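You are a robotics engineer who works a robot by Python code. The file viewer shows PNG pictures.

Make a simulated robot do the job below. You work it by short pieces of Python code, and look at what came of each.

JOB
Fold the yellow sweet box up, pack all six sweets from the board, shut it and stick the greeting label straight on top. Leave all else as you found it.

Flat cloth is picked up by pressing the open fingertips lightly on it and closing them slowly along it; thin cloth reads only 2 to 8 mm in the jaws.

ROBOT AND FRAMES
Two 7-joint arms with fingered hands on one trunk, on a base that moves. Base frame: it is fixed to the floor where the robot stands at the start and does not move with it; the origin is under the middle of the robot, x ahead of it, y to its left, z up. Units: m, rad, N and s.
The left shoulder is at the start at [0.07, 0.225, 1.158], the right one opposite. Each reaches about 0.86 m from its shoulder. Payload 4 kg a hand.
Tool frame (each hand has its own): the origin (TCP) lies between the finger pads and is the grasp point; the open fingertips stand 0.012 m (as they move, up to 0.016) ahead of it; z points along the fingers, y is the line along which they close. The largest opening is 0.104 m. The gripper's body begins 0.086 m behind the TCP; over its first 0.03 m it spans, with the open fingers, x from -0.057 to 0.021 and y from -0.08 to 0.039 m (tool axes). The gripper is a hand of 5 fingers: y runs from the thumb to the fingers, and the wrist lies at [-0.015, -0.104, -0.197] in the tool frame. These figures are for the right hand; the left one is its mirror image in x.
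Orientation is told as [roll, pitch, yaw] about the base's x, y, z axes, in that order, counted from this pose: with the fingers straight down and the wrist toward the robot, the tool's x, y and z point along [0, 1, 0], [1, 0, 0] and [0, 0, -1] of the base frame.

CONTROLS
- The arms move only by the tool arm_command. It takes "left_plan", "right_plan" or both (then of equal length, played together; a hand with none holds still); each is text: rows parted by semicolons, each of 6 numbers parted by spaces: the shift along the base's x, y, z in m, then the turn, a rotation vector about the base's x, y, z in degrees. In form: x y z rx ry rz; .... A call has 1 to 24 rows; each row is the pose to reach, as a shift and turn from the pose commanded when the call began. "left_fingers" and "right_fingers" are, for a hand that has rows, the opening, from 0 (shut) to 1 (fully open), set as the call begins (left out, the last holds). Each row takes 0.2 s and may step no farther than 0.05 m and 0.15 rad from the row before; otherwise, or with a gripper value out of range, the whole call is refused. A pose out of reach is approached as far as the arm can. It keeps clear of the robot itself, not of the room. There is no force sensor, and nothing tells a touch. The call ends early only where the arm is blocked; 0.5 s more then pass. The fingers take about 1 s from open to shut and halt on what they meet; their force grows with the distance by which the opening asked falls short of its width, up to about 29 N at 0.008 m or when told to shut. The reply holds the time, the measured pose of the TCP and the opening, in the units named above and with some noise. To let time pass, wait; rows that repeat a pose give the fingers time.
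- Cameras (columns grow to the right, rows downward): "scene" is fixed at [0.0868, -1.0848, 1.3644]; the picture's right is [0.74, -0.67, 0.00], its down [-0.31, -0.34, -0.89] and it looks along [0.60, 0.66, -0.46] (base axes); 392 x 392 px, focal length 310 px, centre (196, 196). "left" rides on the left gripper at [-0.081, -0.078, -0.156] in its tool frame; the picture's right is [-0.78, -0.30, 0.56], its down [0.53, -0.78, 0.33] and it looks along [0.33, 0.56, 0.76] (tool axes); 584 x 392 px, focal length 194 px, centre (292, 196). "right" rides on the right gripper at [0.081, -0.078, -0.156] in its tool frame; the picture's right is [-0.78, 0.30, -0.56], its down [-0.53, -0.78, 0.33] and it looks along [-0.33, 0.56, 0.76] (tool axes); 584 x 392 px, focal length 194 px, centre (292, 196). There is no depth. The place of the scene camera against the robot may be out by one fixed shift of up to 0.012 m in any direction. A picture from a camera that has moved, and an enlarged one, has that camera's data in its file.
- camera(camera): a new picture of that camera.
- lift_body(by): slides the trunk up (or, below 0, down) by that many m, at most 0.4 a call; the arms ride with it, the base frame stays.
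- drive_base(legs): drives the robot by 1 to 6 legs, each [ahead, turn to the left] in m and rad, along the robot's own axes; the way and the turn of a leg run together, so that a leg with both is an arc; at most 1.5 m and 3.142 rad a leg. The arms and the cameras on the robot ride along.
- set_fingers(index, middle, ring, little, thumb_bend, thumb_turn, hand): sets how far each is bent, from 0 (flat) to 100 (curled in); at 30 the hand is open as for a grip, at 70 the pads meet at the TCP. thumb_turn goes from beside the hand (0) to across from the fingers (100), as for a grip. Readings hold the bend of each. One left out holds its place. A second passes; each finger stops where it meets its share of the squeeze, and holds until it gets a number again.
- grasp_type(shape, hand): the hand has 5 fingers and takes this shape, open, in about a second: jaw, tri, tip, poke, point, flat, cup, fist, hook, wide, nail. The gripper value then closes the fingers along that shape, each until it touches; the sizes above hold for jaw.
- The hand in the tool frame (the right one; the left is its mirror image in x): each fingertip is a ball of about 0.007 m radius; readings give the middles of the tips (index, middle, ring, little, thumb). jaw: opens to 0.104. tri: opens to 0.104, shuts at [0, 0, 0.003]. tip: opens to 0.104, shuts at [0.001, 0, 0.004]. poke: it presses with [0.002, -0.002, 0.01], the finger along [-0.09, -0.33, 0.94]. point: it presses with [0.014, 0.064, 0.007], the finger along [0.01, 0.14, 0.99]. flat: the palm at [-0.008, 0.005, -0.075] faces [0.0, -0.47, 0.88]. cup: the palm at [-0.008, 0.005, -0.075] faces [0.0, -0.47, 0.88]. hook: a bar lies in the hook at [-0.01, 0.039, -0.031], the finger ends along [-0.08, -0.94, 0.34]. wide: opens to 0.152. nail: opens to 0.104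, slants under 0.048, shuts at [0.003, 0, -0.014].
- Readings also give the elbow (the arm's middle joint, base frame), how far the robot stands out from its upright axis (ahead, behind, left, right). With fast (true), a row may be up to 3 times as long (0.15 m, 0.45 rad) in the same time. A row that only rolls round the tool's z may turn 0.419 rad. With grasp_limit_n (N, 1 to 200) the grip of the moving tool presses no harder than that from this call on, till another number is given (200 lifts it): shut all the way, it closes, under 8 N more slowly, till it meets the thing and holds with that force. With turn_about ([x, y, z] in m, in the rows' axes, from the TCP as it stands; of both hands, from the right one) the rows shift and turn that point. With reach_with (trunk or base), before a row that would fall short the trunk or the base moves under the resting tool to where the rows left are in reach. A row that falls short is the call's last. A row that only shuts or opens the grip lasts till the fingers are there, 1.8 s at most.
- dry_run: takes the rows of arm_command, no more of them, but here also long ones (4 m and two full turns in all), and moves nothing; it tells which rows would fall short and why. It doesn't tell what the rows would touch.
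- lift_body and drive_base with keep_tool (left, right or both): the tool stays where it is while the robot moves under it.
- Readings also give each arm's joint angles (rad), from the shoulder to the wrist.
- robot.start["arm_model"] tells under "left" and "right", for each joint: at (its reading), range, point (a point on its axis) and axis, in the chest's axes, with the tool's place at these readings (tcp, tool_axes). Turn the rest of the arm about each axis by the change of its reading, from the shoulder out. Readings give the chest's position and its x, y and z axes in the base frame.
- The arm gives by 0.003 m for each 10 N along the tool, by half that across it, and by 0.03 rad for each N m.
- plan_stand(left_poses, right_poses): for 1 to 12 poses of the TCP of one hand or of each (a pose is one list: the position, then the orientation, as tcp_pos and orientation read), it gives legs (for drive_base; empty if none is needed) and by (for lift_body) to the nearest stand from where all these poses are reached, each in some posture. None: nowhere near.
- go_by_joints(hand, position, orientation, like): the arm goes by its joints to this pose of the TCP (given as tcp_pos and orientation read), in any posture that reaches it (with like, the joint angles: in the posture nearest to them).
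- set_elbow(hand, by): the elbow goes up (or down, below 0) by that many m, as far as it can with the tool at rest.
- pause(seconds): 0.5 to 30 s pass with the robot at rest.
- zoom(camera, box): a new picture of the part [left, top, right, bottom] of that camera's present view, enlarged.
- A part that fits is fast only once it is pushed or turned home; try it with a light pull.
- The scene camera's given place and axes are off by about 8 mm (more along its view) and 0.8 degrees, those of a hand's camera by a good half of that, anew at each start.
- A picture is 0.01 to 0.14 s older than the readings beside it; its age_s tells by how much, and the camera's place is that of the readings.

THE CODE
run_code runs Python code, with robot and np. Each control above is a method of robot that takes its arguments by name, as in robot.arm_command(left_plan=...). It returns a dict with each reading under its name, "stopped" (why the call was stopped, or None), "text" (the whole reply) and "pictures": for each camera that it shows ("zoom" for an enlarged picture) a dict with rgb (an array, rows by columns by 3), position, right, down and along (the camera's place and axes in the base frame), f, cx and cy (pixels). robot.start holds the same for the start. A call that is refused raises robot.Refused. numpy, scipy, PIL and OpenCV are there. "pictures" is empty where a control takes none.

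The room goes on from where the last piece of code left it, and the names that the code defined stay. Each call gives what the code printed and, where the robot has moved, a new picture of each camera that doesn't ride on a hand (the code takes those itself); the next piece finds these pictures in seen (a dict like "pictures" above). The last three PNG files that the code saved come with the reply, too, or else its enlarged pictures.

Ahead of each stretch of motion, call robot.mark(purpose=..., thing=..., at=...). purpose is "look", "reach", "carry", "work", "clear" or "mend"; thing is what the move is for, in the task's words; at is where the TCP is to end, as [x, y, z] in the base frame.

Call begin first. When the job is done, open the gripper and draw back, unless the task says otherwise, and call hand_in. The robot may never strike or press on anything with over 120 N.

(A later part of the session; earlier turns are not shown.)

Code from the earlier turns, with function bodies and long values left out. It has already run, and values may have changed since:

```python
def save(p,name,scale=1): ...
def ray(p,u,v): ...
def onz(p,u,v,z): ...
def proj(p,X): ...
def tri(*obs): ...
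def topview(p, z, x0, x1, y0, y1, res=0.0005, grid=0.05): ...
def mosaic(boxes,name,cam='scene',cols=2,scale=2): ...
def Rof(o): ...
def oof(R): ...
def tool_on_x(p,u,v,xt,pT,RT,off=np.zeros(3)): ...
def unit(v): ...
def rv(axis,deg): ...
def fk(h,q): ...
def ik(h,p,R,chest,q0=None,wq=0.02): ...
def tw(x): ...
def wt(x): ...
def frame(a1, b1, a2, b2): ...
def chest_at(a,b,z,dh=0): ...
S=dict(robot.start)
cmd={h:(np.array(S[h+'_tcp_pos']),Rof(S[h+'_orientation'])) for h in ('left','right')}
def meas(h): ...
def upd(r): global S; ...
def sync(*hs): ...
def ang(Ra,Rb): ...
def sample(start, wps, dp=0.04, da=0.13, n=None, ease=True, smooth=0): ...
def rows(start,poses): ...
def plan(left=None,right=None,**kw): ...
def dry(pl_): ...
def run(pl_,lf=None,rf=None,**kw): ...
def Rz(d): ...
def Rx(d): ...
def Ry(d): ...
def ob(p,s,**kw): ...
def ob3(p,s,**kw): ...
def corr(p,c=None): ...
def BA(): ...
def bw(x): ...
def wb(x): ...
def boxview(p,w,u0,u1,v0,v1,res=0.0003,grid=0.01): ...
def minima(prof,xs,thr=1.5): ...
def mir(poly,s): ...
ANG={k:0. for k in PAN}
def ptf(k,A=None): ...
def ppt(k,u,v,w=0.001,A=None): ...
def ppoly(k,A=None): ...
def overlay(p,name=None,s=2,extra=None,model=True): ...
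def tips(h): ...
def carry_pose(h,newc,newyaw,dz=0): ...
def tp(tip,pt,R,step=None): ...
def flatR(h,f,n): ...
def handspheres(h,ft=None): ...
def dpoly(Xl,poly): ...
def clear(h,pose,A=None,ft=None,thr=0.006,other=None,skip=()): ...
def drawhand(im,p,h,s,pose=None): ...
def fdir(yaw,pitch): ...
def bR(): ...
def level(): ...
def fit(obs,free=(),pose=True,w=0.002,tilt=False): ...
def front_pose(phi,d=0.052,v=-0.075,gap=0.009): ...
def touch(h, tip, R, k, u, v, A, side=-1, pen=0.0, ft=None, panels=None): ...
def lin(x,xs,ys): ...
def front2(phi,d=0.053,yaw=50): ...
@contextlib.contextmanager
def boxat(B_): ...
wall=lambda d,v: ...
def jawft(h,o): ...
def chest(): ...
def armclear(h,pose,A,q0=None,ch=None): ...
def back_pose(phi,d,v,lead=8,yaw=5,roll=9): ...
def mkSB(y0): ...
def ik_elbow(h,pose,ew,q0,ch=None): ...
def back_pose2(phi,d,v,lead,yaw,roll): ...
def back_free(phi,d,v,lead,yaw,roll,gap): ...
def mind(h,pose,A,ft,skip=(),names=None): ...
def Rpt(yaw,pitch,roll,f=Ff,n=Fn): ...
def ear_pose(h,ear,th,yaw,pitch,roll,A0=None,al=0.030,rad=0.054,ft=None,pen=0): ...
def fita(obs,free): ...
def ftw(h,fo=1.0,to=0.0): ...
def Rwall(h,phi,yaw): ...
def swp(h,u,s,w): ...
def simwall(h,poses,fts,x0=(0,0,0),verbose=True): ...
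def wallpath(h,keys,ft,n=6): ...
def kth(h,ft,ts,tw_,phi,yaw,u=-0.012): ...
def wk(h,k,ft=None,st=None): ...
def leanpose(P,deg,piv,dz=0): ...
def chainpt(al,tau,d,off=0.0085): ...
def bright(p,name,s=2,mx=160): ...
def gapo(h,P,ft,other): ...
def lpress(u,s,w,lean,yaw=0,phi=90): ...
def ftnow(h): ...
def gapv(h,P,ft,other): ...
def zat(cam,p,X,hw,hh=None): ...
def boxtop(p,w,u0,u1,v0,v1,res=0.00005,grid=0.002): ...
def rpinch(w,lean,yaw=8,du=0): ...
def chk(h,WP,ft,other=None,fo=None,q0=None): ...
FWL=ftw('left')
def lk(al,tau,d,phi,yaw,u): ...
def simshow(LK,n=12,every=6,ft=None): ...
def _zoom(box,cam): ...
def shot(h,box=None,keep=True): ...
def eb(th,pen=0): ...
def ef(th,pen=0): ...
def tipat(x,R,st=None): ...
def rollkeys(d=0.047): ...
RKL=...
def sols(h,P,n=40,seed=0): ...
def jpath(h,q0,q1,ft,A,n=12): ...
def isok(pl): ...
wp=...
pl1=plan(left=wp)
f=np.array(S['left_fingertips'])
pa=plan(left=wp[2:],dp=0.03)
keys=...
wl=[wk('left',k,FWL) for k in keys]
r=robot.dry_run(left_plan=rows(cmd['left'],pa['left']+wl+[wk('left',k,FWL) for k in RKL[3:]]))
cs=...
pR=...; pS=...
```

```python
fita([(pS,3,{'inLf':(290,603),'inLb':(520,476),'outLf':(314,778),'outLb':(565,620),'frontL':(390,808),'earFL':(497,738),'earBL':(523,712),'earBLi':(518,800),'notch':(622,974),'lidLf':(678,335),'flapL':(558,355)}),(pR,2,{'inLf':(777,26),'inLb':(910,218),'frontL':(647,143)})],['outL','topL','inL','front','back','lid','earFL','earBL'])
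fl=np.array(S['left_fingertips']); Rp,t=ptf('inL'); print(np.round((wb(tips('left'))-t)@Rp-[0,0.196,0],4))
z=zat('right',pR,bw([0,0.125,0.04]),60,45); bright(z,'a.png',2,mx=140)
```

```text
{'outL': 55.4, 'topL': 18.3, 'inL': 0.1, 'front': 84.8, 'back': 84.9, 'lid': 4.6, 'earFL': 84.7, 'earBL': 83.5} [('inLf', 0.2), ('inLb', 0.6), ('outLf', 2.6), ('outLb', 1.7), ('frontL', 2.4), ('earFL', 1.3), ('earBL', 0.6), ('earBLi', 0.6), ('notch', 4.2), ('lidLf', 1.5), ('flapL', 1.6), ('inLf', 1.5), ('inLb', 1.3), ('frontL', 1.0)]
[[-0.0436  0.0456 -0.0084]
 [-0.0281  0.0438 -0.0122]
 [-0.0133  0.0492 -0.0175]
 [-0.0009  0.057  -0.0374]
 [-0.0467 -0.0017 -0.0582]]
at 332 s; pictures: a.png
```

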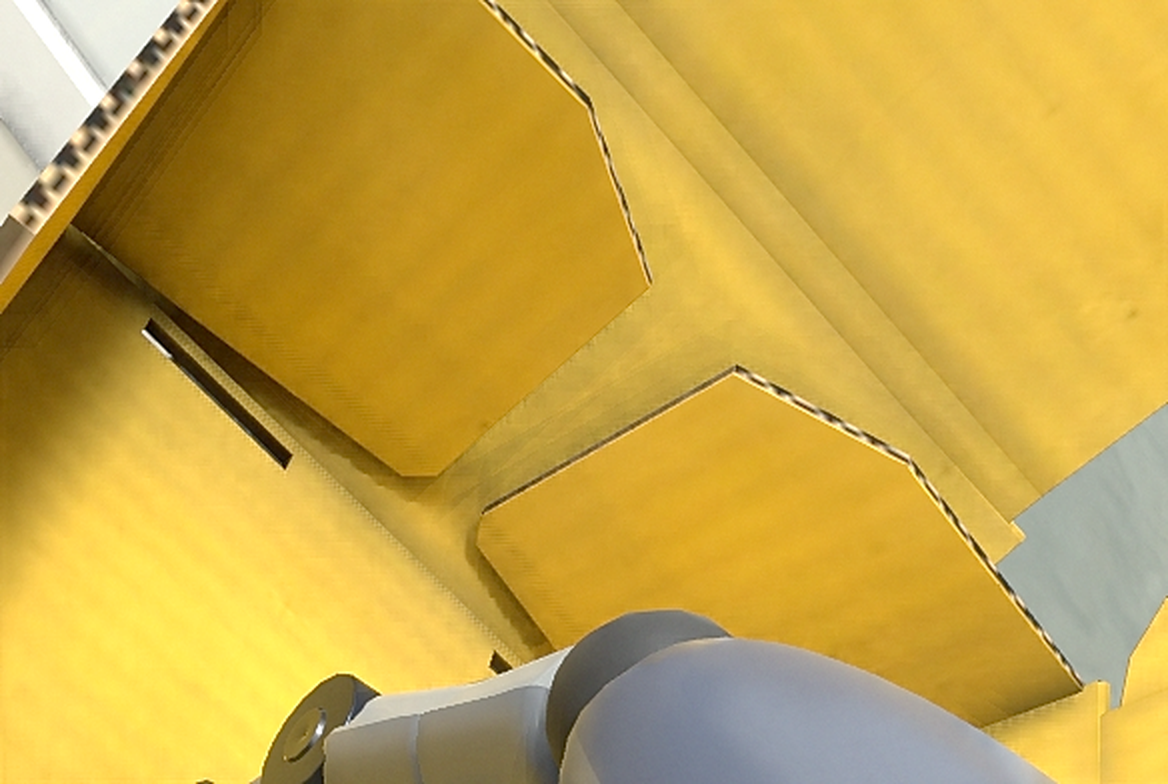

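```python
keys=[lk(64,21,0.050,35,8,-0.019),lk(72,26,0.054,39,4,-0.012),lk(84,40,0.056,48,4,-0.012),lk(88,55,0.053,58,4,-0.012),lk(89,72,0.050,63,4,-0.012),lk(89,90,0.048,67,4,-0.012)]
wl=[wk('left',k,FWL) for k in keys]
pb=plan(left=wl,dp=0.016,da=0.1)
A3={**ANG,'earFL':89,'earBL':89}
cs=[clear('left',P,A3,FWL,thr=0.004,skip=('inL','topL','outL')) for P in pb['left']]; print(cs); ok=isok(pb); print(ok)
if ok[0] and not any(cs):
    robot.mark(purpose='work',thing='roll the left wall over the ears',at=[float(x) for x in wl[-1][0]])
    run(pb); print(S['left_bend'],S['left_elbow'])
    ANG.update(outL=89,topL=45,inL=45,earFL=89,earBL=89)
    pL=shot('left'); pS=shot('scene',[110,130,310,330]); pR=shot('right')
    overlay(pL,'a.png',2); overlay(pS,'b.png',3); overlay(pR,'c.png',2)
```

```text
['', '', '', '', '', '', '', '', '', '']
(True, 'every row is in reach')
left T [0.0198 0.282  0.0656] err mm [-2.2  1.5 -0.8] deg 0.31 w 0.0524 q [ 0.24  0.97 -0.2   2.16  1.79 -1.13 -0.74]
[30.0, 31.0, 30.0, 36.0, 71.0, 100.0] [0.2232, -0.2752, 0.9171]
at 335 s; pictures: scene, a.png, b.png, c.png
```

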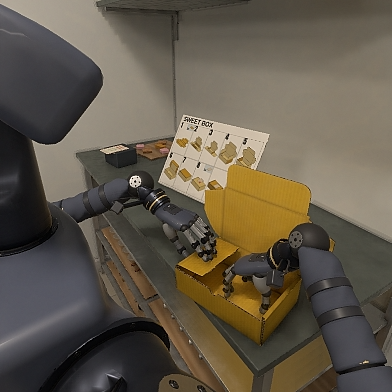

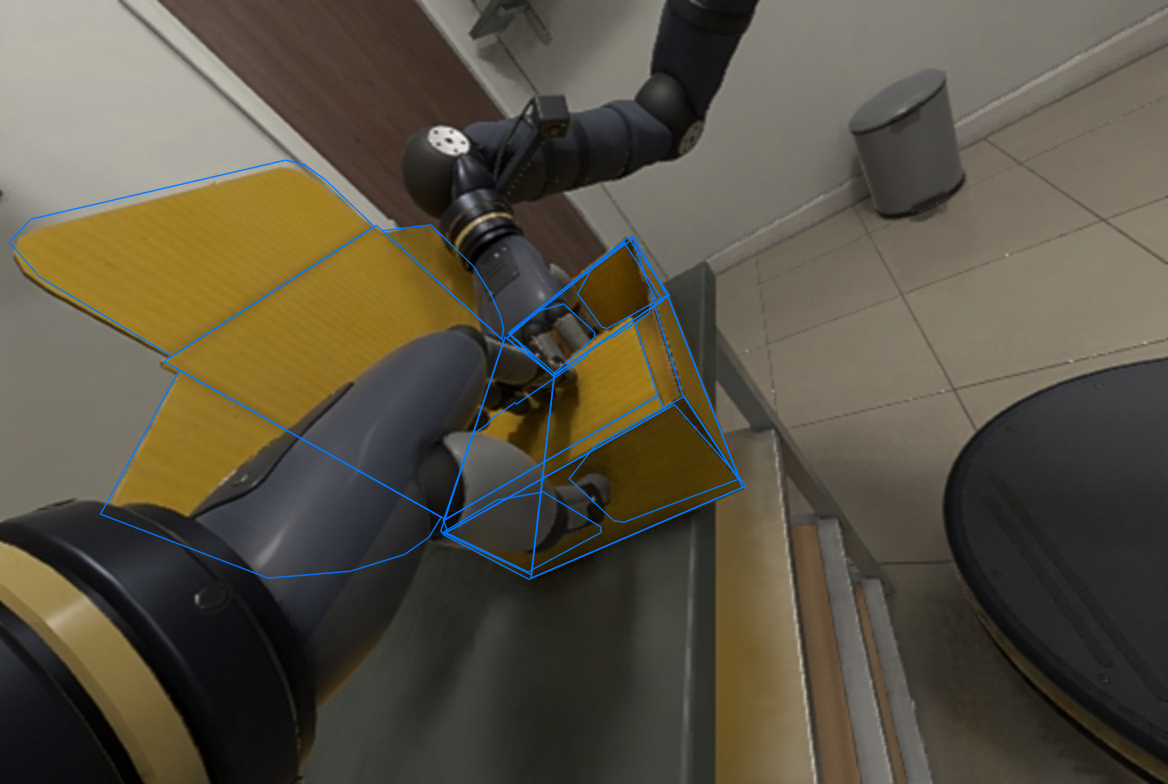

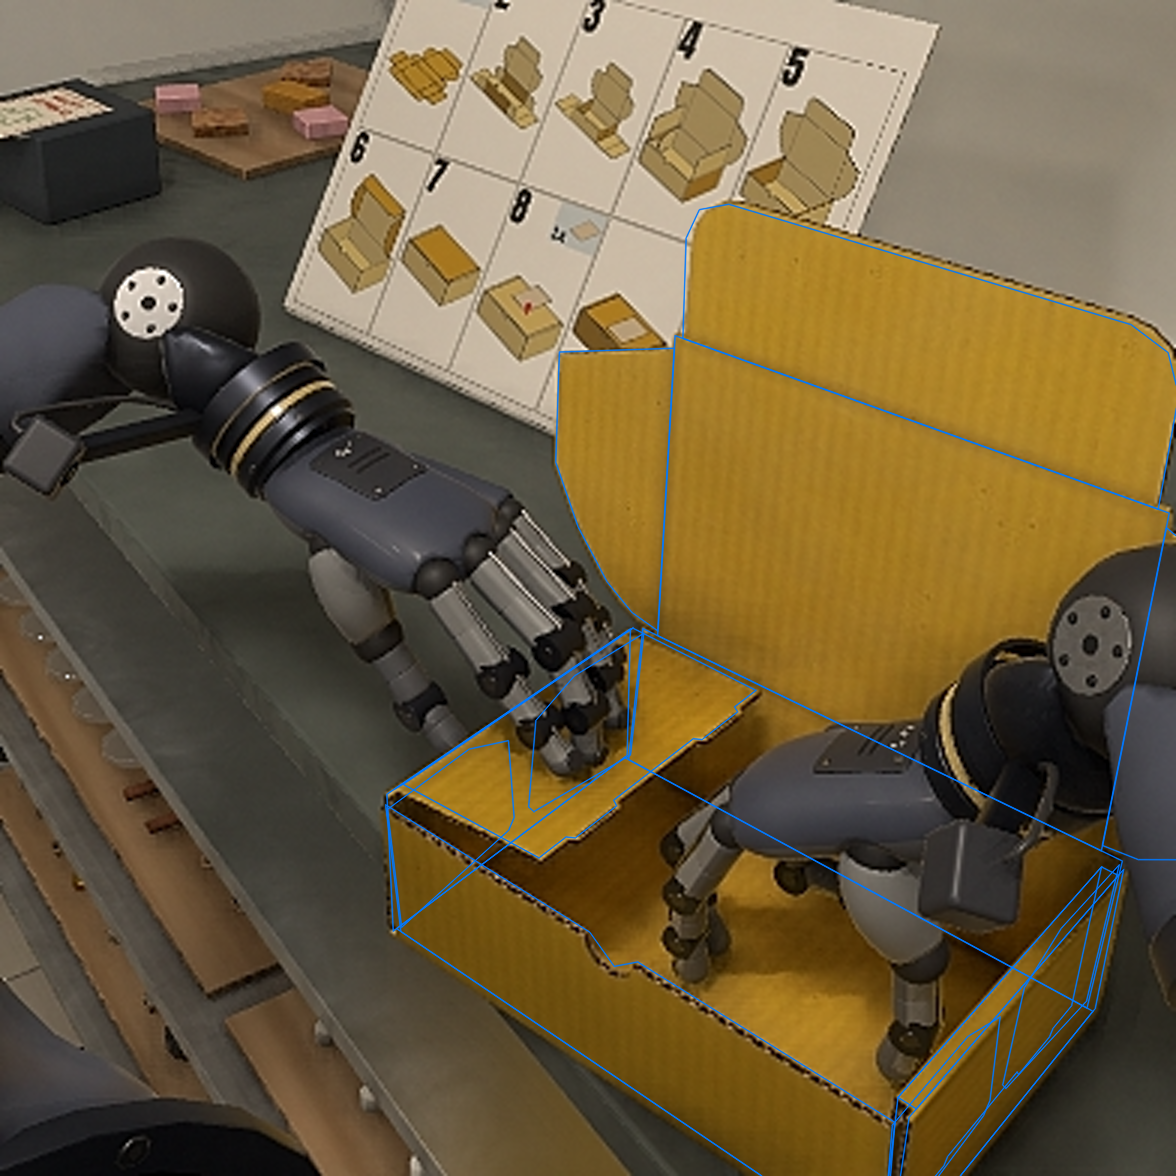

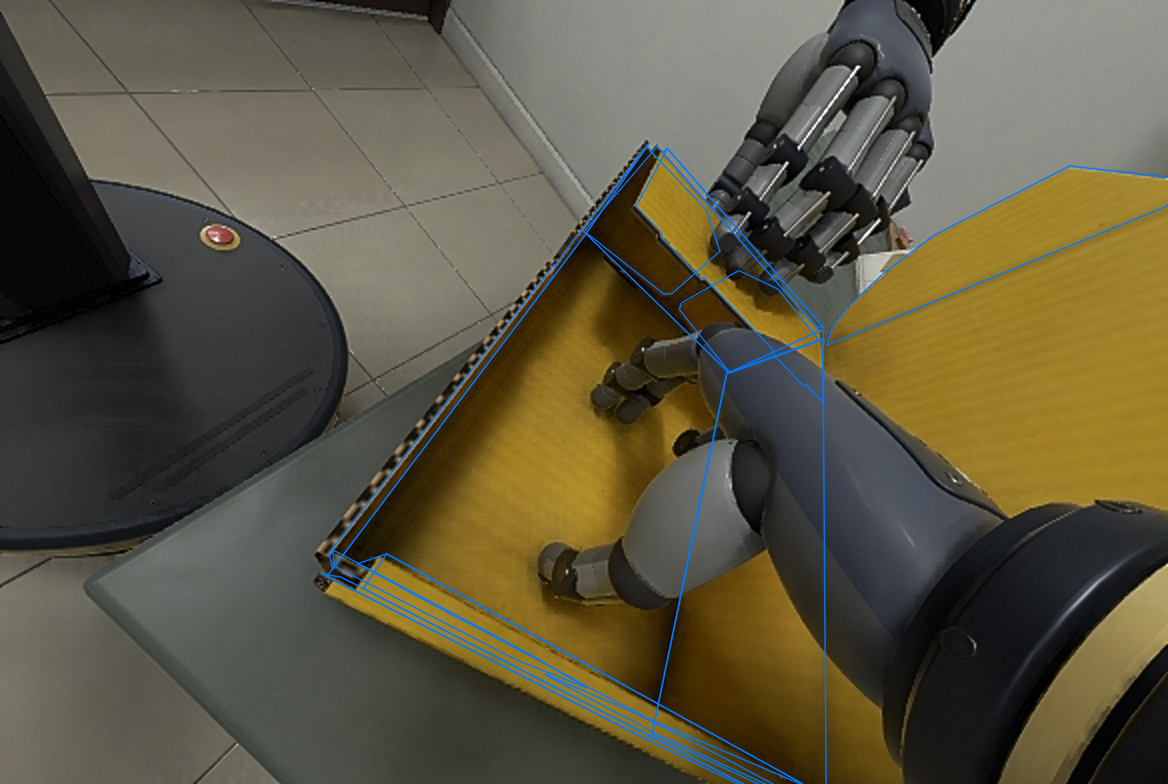

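```python
keys=[lk(89,110,0.050,74,4,-0.012),kth('left',FWL,-0.0105,0.044,87,2,u=-0.022)]
print(np.round(keys,4))
wl=[wk('left',k,FWL) for k in keys]
pb=plan(left=wl,dp=0.014,da=0.1)
cs=[clear('left',P,A3,FWL,thr=0.003,skip=('inL','topL','outL')) for P in pb['left']]; print(cs,[gapo('left',P,FWL,meas('right')) for P in pb['left']]); ok=isok(pb); print(ok)
if ok[0] and not any(cs):
    robot.mark(purpose='work',thing='fold the left inner wall down',at=[float(x) for x in wl[-1][0]])
    run(pb); print(S['left_bend'])
    ANG.update(outL=89,topL=64,inL=64)
    pL=shot('left'); pS=shot('scene',[110,130,310,330]); pR=shot('right')
    overlay(pL,'a.png',2); overlay(pS,'b.png',3); bright(zat('right',pR,bw([0,0.1,0.04]),75,50),'c.png',2,mx=130)
```

```text
[[-0.012   0.0543  0.0679 74.      4.    ]
 [-0.0089  0.0566  0.047  87.      2.    ]]
['', '', '', '', ''] ['mid-mid1 31', 'mid-mid1 24', 'mid-mid1 20', 'mid-mid1 19', 'mid-mid1 18']
(True, 'every row is in reach')
left T [0.0264 0.281  0.0473] err mm [-0.6  0.4 -0.1] deg 0.43 w 0.0472 q [ 0.58  0.91 -0.49  2.16  1.54 -1.4  -0.49]
[33.0, 31.0, 30.0, 36.0, 71.0, 100.0]
at 337 s; pictures: scene, a.png, b.png, c.png
```

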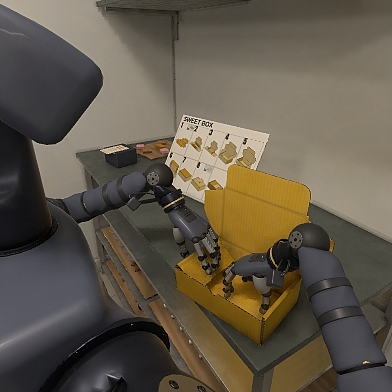

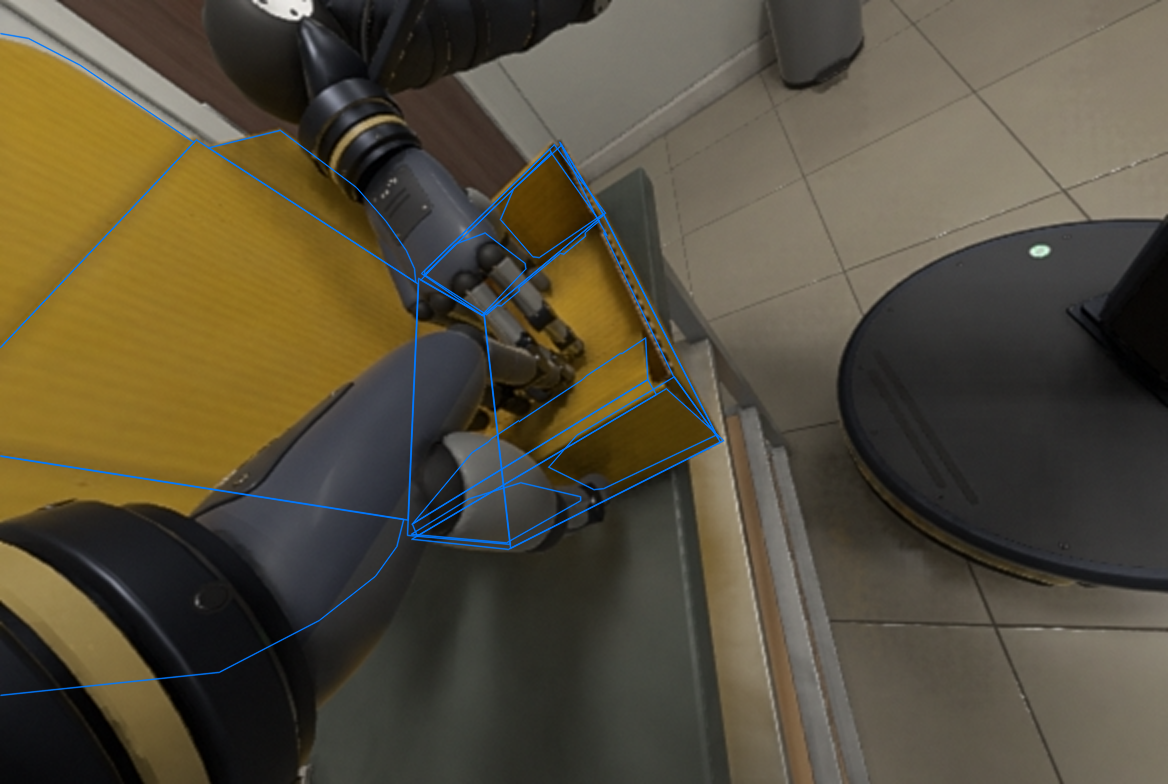

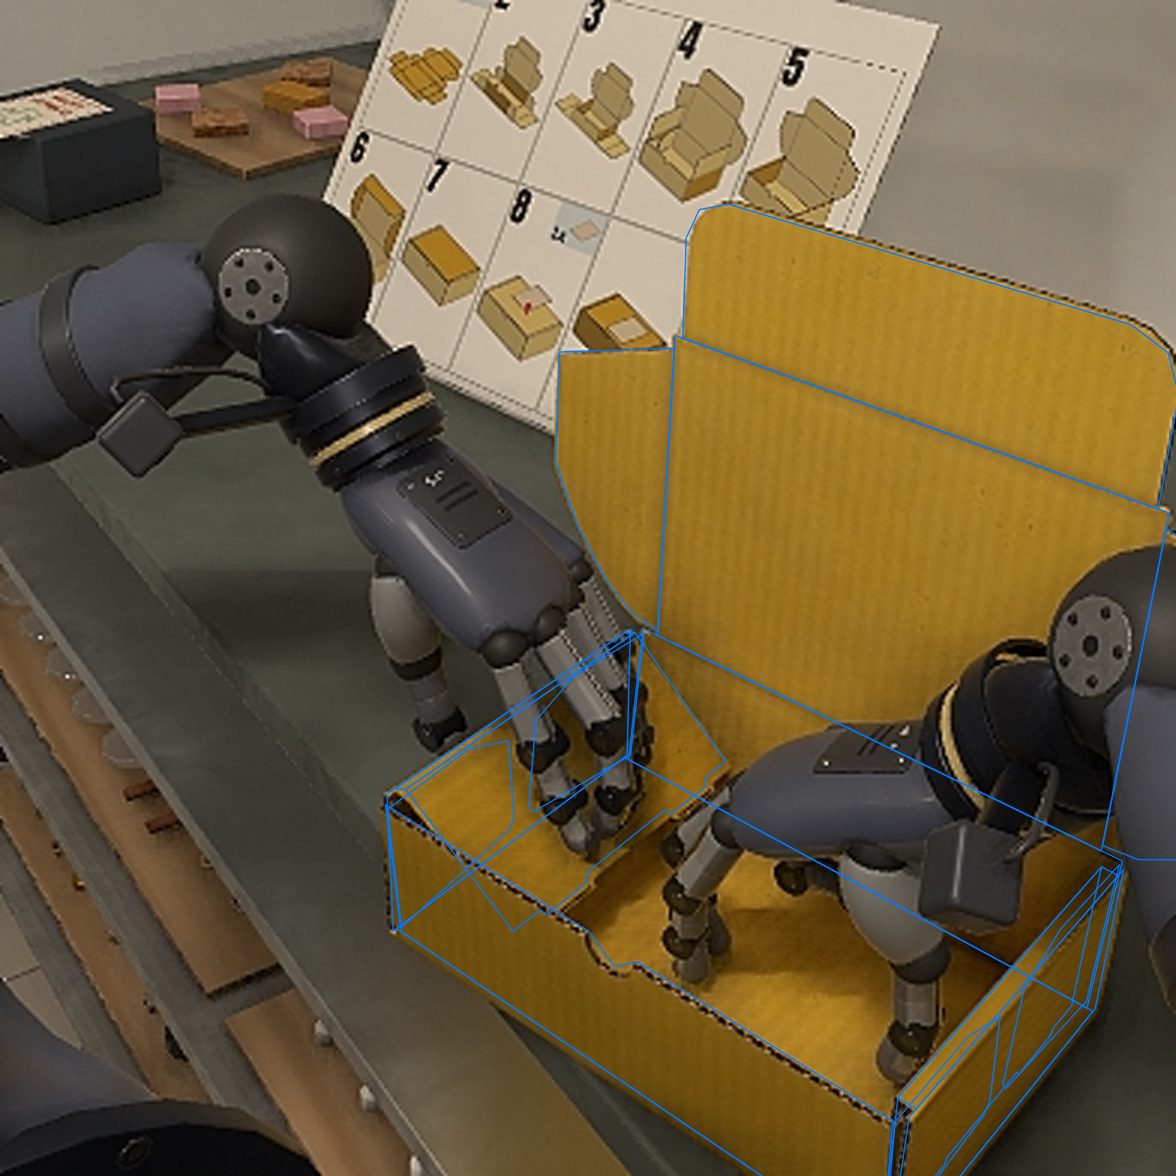

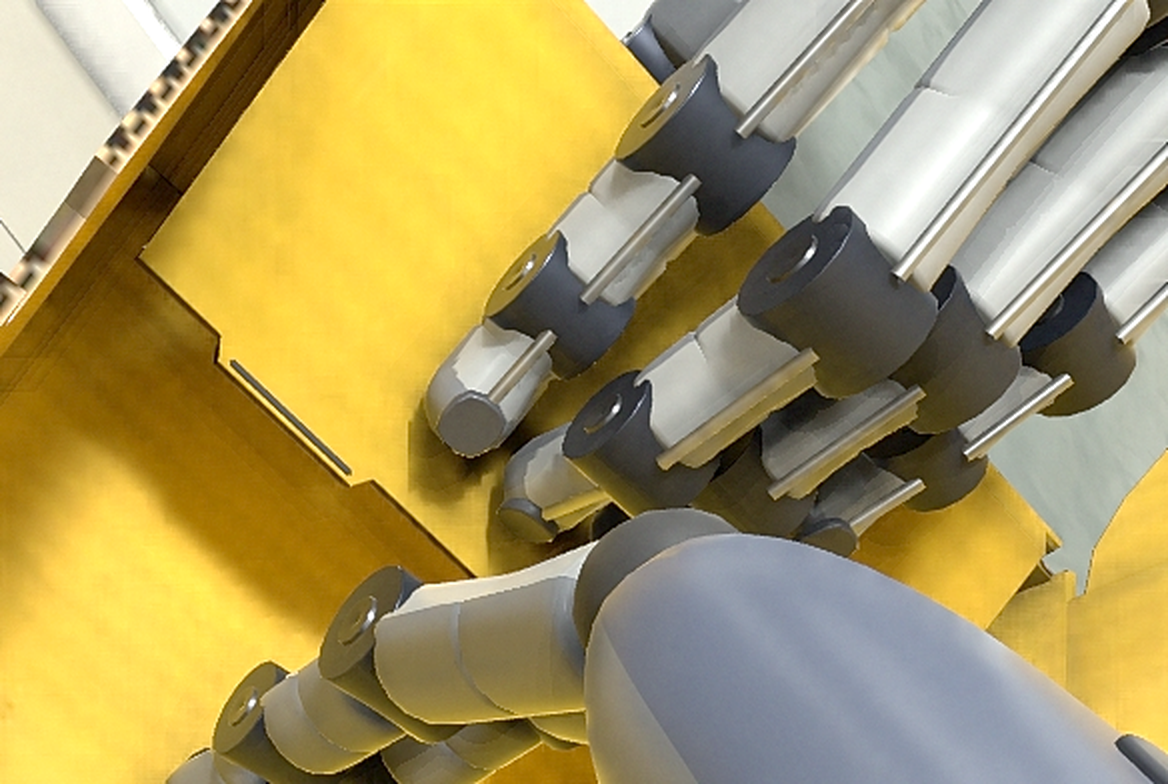

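```python
robot.mark(purpose='work',thing='press the left inner wall out against the ears',at=[float(x) for x in cmd['left'][0]])
r=upd(robot.set_fingers(index=70,middle=70,ring=70,hand='left')); print(S['left_bend'],S['left_fingertips'])
print(np.round(wb(tips('left')),4), np.round(wb(ftnow('left')[0]),4))
ANG.update(outL=90,topL=89,inL=89)
pL=shot('left'); pS=shot('scene',[160,200,260,300]); pR=shot('right')
overlay(pL,'a.png',2); overlay(pS,'b.png',3,model=False); bright(zat('right',pR,bw([0,0.11,0.035]),75,50),'c.png',2,mx=130)
```

```text
[56.0, 43.0, 61.0, 36.0, 69.0, 100.0] [[-0.0059, 0.0176, 0.0077], [0.0105, 0.0414, 0.0048], [0.029, 0.0186, 0.0015], [0.0439, 0.0527, -0.0167], [0.0011, -0.0111, 0.0034]]
[[-0.0278  0.1002  0.0399]
 [-0.0106  0.0772  0.0442]
 [ 0.007   0.1007  0.0463]
 [ 0.0229  0.0682  0.0665]
 [-0.0218  0.1293  0.0426]] [[-0.027   0.103   0.0407]
 [-0.0104  0.081   0.0437]
 [ 0.0083  0.104   0.0467]
 [ 0.0247  0.071   0.0667]
 [-0.0207  0.1324  0.0437]]
at 338 s; pictures: scene, a.png, b.png, c.png
```

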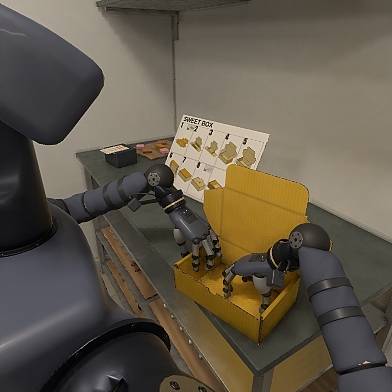

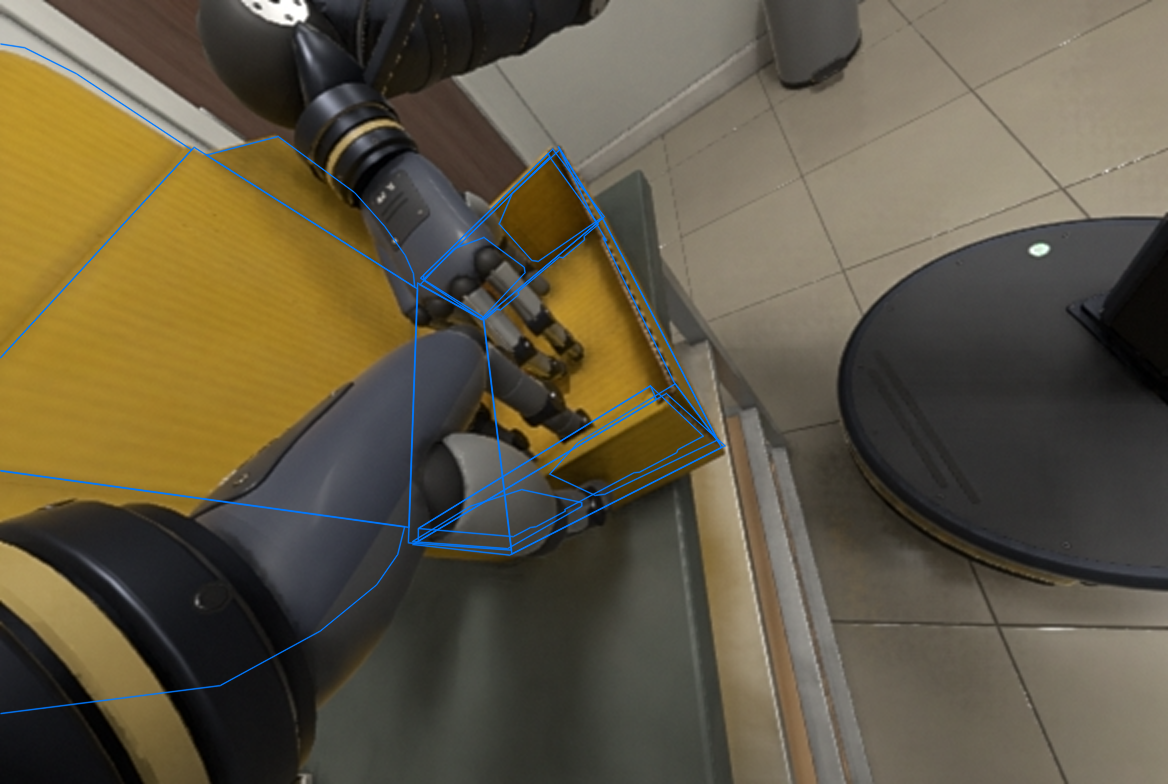

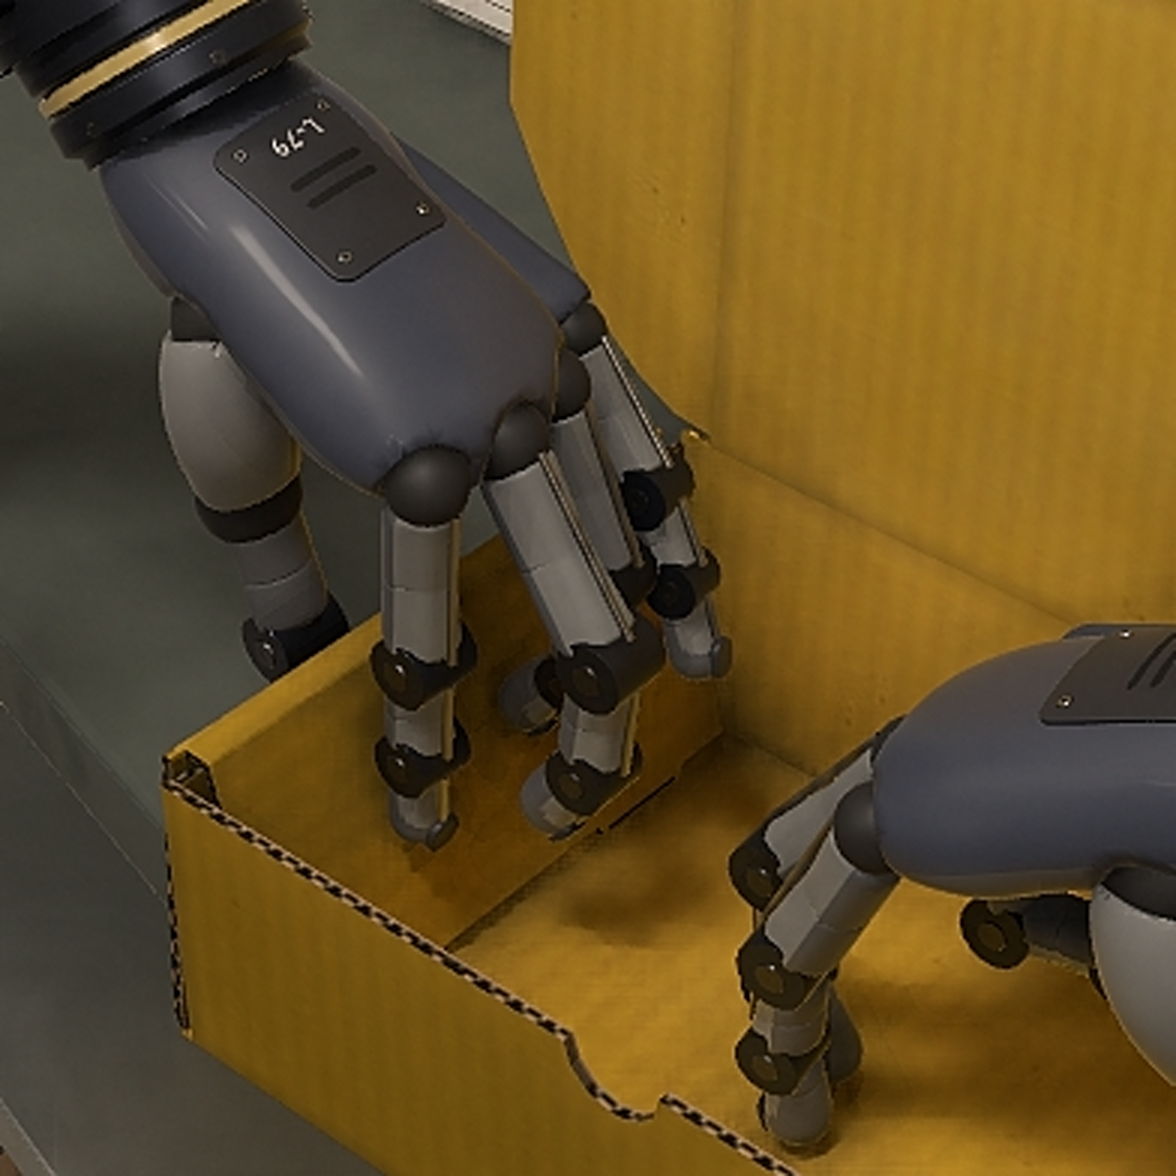

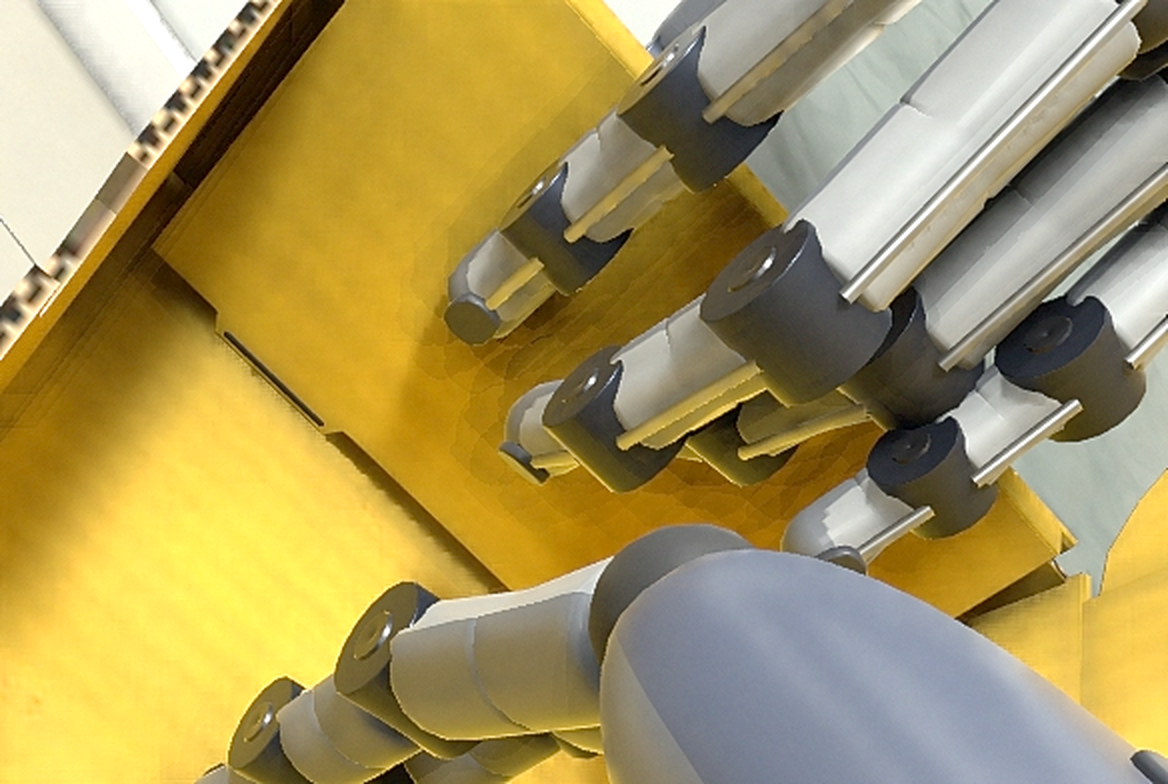

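```python
r=upd(robot.set_fingers(index=72,middle=72,ring=72,hand='left')); print(S['left_bend'],S['left_fingertips'])
print(np.round(wb(tips('left')),4), wb(meas('left')[0])-wb(cmd['left'][0]), wb(meas('right')[0])-wb(cmd['right'][0]))
pL=shot('left'); pS=shot('scene',[160,200,260,300]); pR=shot('right'); pS2=shot('scene',[130,150,330,350])
overlay(pS2,'a.png',3); overlay(pS,'b.png',3,model=False); bright(zat('right',pR,bw([-0.02,0.11,0.02]),54,36),'c.png',2,mx=130)
```

```text
[55.0, 62.0, 63.0, 36.0, 69.0, 100.0] [[-0.0059, 0.0176, 0.0077], [0.0114, 0.017, 0.0049], [0.0282, 0.0168, 0.0005], [0.0419, 0.0536, -0.0182], [-0.0005, -0.0117, 0.0049]]
[[-0.0277  0.1001  0.0403]
 [-0.0104  0.1013  0.0432]
 [ 0.0063  0.1022  0.0477]
 [ 0.0208  0.0669  0.0686]
 [-0.0231  0.1296  0.0414]] [-0.0006 -0.0024 -0.0004] [0.0007 0.002  0.0068]
at 339 s; pictures: scene, a.png, b.png, c.png
```

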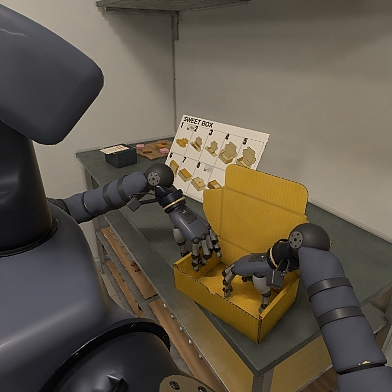

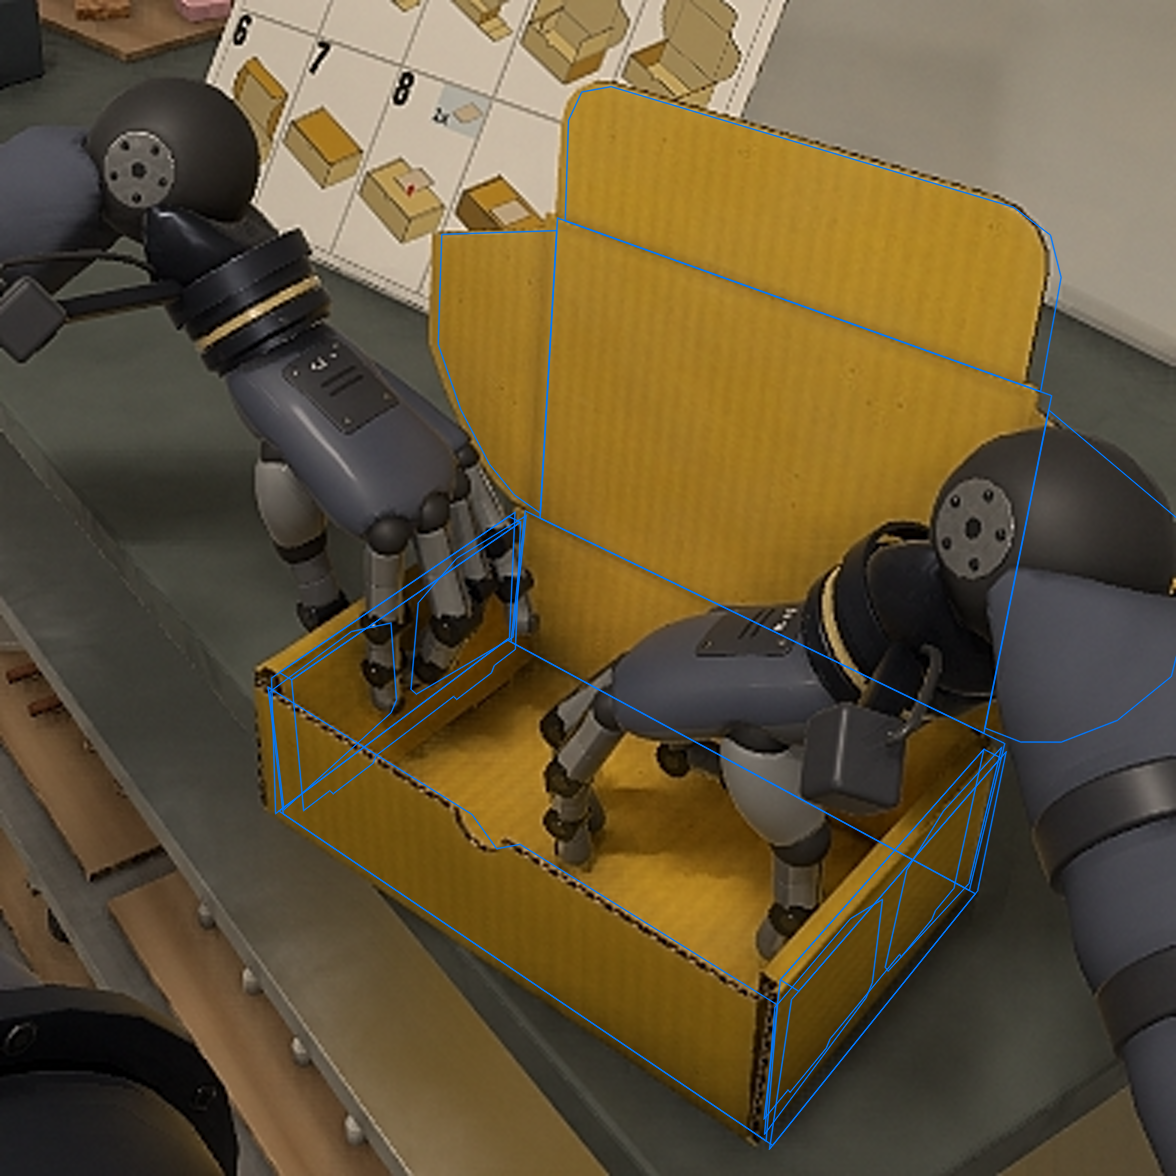

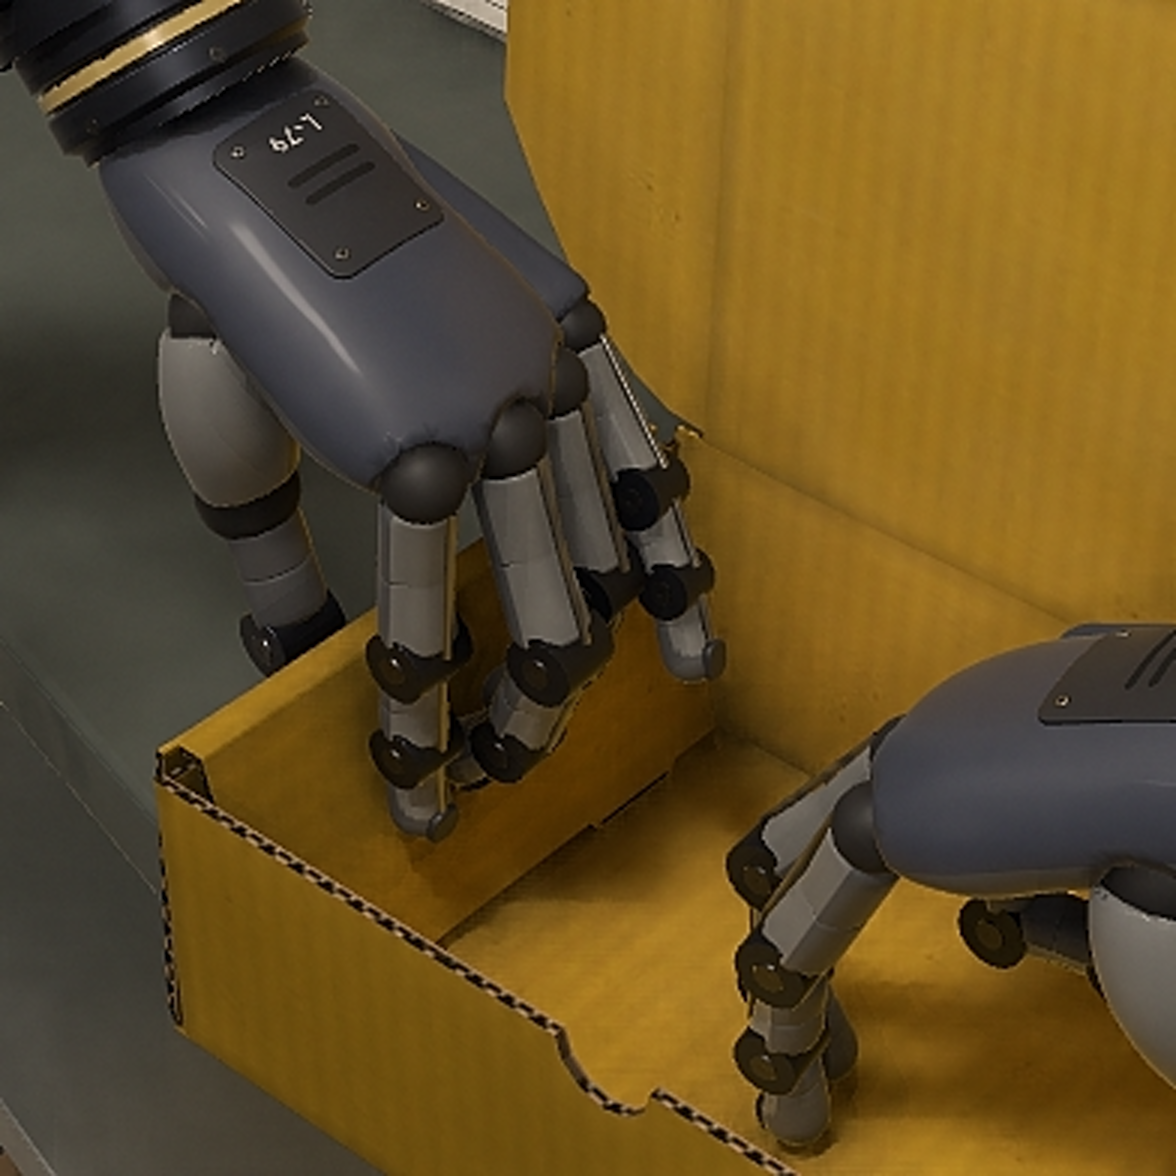

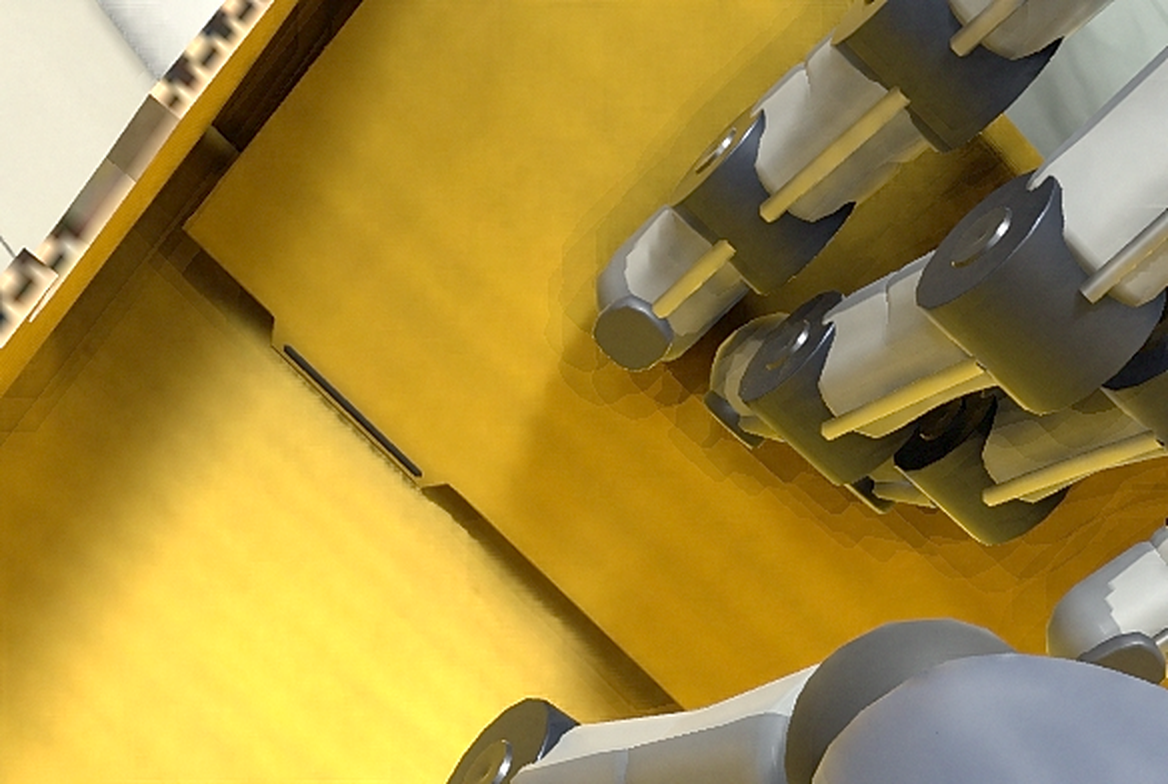

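```python
import linecache
ks=[k for k in linecache.cache if str(k).startswith('code')]
ks=sorted(ks,key=lambda k:int(k[4:])); print(ks[-30:])
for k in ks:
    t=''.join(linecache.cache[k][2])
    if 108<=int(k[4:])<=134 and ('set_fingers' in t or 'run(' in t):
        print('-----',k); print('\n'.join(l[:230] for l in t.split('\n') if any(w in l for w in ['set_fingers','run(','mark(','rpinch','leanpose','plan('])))
```

```text
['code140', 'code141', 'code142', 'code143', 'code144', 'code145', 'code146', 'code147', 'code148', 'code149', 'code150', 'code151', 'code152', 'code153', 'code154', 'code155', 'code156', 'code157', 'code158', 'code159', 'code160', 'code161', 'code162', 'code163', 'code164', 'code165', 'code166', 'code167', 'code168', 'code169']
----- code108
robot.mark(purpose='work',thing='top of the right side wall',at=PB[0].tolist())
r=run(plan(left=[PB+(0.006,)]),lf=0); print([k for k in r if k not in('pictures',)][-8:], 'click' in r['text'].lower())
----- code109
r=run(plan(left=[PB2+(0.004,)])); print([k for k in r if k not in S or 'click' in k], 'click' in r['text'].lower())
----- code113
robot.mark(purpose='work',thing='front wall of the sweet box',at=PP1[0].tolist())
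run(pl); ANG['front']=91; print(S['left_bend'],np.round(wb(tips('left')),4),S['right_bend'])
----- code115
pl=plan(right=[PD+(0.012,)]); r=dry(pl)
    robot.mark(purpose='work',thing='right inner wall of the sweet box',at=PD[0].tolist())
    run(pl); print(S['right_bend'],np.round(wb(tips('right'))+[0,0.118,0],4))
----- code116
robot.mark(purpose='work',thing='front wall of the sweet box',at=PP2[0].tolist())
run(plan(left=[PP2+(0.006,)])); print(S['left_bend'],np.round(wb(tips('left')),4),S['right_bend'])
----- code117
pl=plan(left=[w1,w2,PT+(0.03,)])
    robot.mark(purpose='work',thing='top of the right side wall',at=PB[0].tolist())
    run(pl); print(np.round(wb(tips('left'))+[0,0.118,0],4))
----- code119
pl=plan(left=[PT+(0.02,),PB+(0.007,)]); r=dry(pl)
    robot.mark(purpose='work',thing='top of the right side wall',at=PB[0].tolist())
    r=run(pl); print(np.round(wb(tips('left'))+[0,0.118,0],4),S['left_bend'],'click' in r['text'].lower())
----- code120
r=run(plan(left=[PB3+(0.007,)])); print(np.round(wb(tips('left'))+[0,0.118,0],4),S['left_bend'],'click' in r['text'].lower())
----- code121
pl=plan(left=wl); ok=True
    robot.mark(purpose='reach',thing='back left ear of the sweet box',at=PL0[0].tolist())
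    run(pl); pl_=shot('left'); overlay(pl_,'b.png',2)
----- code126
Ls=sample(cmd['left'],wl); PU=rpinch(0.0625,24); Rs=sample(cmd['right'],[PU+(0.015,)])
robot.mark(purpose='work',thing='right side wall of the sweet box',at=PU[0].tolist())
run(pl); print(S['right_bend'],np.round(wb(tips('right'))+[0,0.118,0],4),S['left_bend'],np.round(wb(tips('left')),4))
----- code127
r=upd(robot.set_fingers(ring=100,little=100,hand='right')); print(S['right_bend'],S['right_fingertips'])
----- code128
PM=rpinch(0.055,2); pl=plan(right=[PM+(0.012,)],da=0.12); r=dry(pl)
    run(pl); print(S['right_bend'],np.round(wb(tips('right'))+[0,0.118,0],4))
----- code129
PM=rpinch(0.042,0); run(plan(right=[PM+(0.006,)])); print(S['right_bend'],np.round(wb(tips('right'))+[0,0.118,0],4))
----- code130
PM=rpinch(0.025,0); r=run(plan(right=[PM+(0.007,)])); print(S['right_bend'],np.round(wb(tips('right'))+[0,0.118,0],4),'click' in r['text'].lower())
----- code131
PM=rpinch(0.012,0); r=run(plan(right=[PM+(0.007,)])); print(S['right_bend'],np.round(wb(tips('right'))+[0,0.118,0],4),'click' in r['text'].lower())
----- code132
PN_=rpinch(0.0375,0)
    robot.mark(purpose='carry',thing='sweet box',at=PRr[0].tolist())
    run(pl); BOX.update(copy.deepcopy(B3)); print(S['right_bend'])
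at 339 s; pictures: none, as the robot has not moved
```

```python
fit([(pS2,3,{'frontR':(762,985),'cutFR':(755,1138),'frontL':(256,680),'cutFL':(264,803),'flapL':(433,234),'lidLf':(551,215),'lidRf':(1037,387),'notch':(487,850),'cutLidL':(522,510)})],free=['front','back','lid'])
T_=tips('left'); print(np.round(wb(T_),4))
pv=(T_[0]+T_[1]+2*T_[4])/4
Rd=rv(bR()@np.array([-1.,0,0]),13); P=cmd['left']
PD=(pv+Rd@(P[0]-pv)+[0,0,0.003]+bR()@[0,0.003,0],Rd@P[1]); err=meas('left')[0]-P[0]
print(np.round(wb(PD[0]+err+np.array(S['left_fingertips'])@PD[1].T),4),clear('left',PD,ANG,thr=0.003,skip=('inL','topL','outL')),gapo('left',PD,None,meas('right')))
pl1=plan(left=[PD],da=0.08); print(isok(pl1),len(pl1['left']))
```

```text
box in table [0.0794 0.1756 0.    ] yaw rel 16.44 tilt [0. 0. 0.] {'front': 84.8, 'back': 85.4, 'lid': 2.7} res mm [('frontR', 3.3), ('cutFR', 1.8), ('frontL', 1.0), ('cutFL', 3.0), ('flapL', 1.7), ('lidLf', 1.9), ('lidRf', 0.4), ('notch', 3.3), ('cutLidL', 0.8)]
[[-0.0265  0.0949  0.0403]
 [-0.0092  0.0961  0.0432]
 [ 0.0075  0.097   0.0477]
 [ 0.0219  0.0617  0.0686]
 [-0.0218  0.1245  0.0414]]
[[-0.0264  0.098   0.0461]
 [-0.0091  0.0999  0.0485]
 [ 0.0077  0.1019  0.0525]
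 [ 0.0226  0.0721  0.0806]
 [-0.0219  0.1271  0.0407]]  lit-mid1 47
(True, 'every row is in reach') 4
at 339 s; pictures: scene
```

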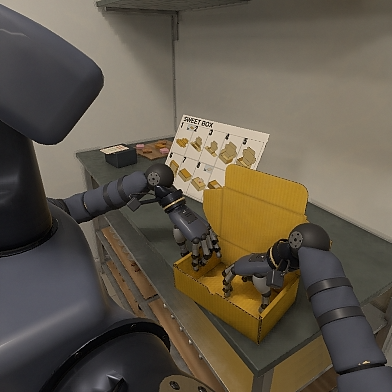

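```python
PD=(pv+Rd@(P[0]-pv)+[0,0,0.003],Rd@P[1])
pl1=plan(left=[PD],da=0.08)
robot.mark(purpose='work',thing='press the left inner wall out against the ears',at=[float(x) for x in PD[0]])
run(pl1); print(S['left_bend'],np.round(wb(tips('left')),4),np.round(wb(ftnow('left')[0]),4))
pS=shot('scene',[160,200,260,300]); pR=shot('right')
overlay(pS,'b.png',3,model=False); bright(zat('right',pR,bw([-0.02,0.11,0.02]),54,36),'c.png',2,mx=130)
```

```text
left T [0.026  0.281  0.0478] err mm [-0.7 -0.7 -1.2] deg 0.55 w 0.0178 q [ 0.38  0.96 -0.34  2.13  1.7  -1.23 -0.69]
[54.0, 62.0, 62.0, 32.0, 72.0, 100.0] [[-0.0268  0.0928  0.0455]
 [-0.0094  0.0989  0.0476]
 [ 0.0076  0.1005  0.0509]
 [ 0.0227  0.0682  0.0798]
 [-0.0208  0.1245  0.0405]] [[-0.0253  0.0937  0.0467]
 [-0.0085  0.0999  0.0487]
 [ 0.0089  0.1019  0.0517]
 [ 0.0243  0.07    0.0807]
 [-0.0196  0.1263  0.0417]]
at 341 s; pictures: scene, b.png, c.png
```

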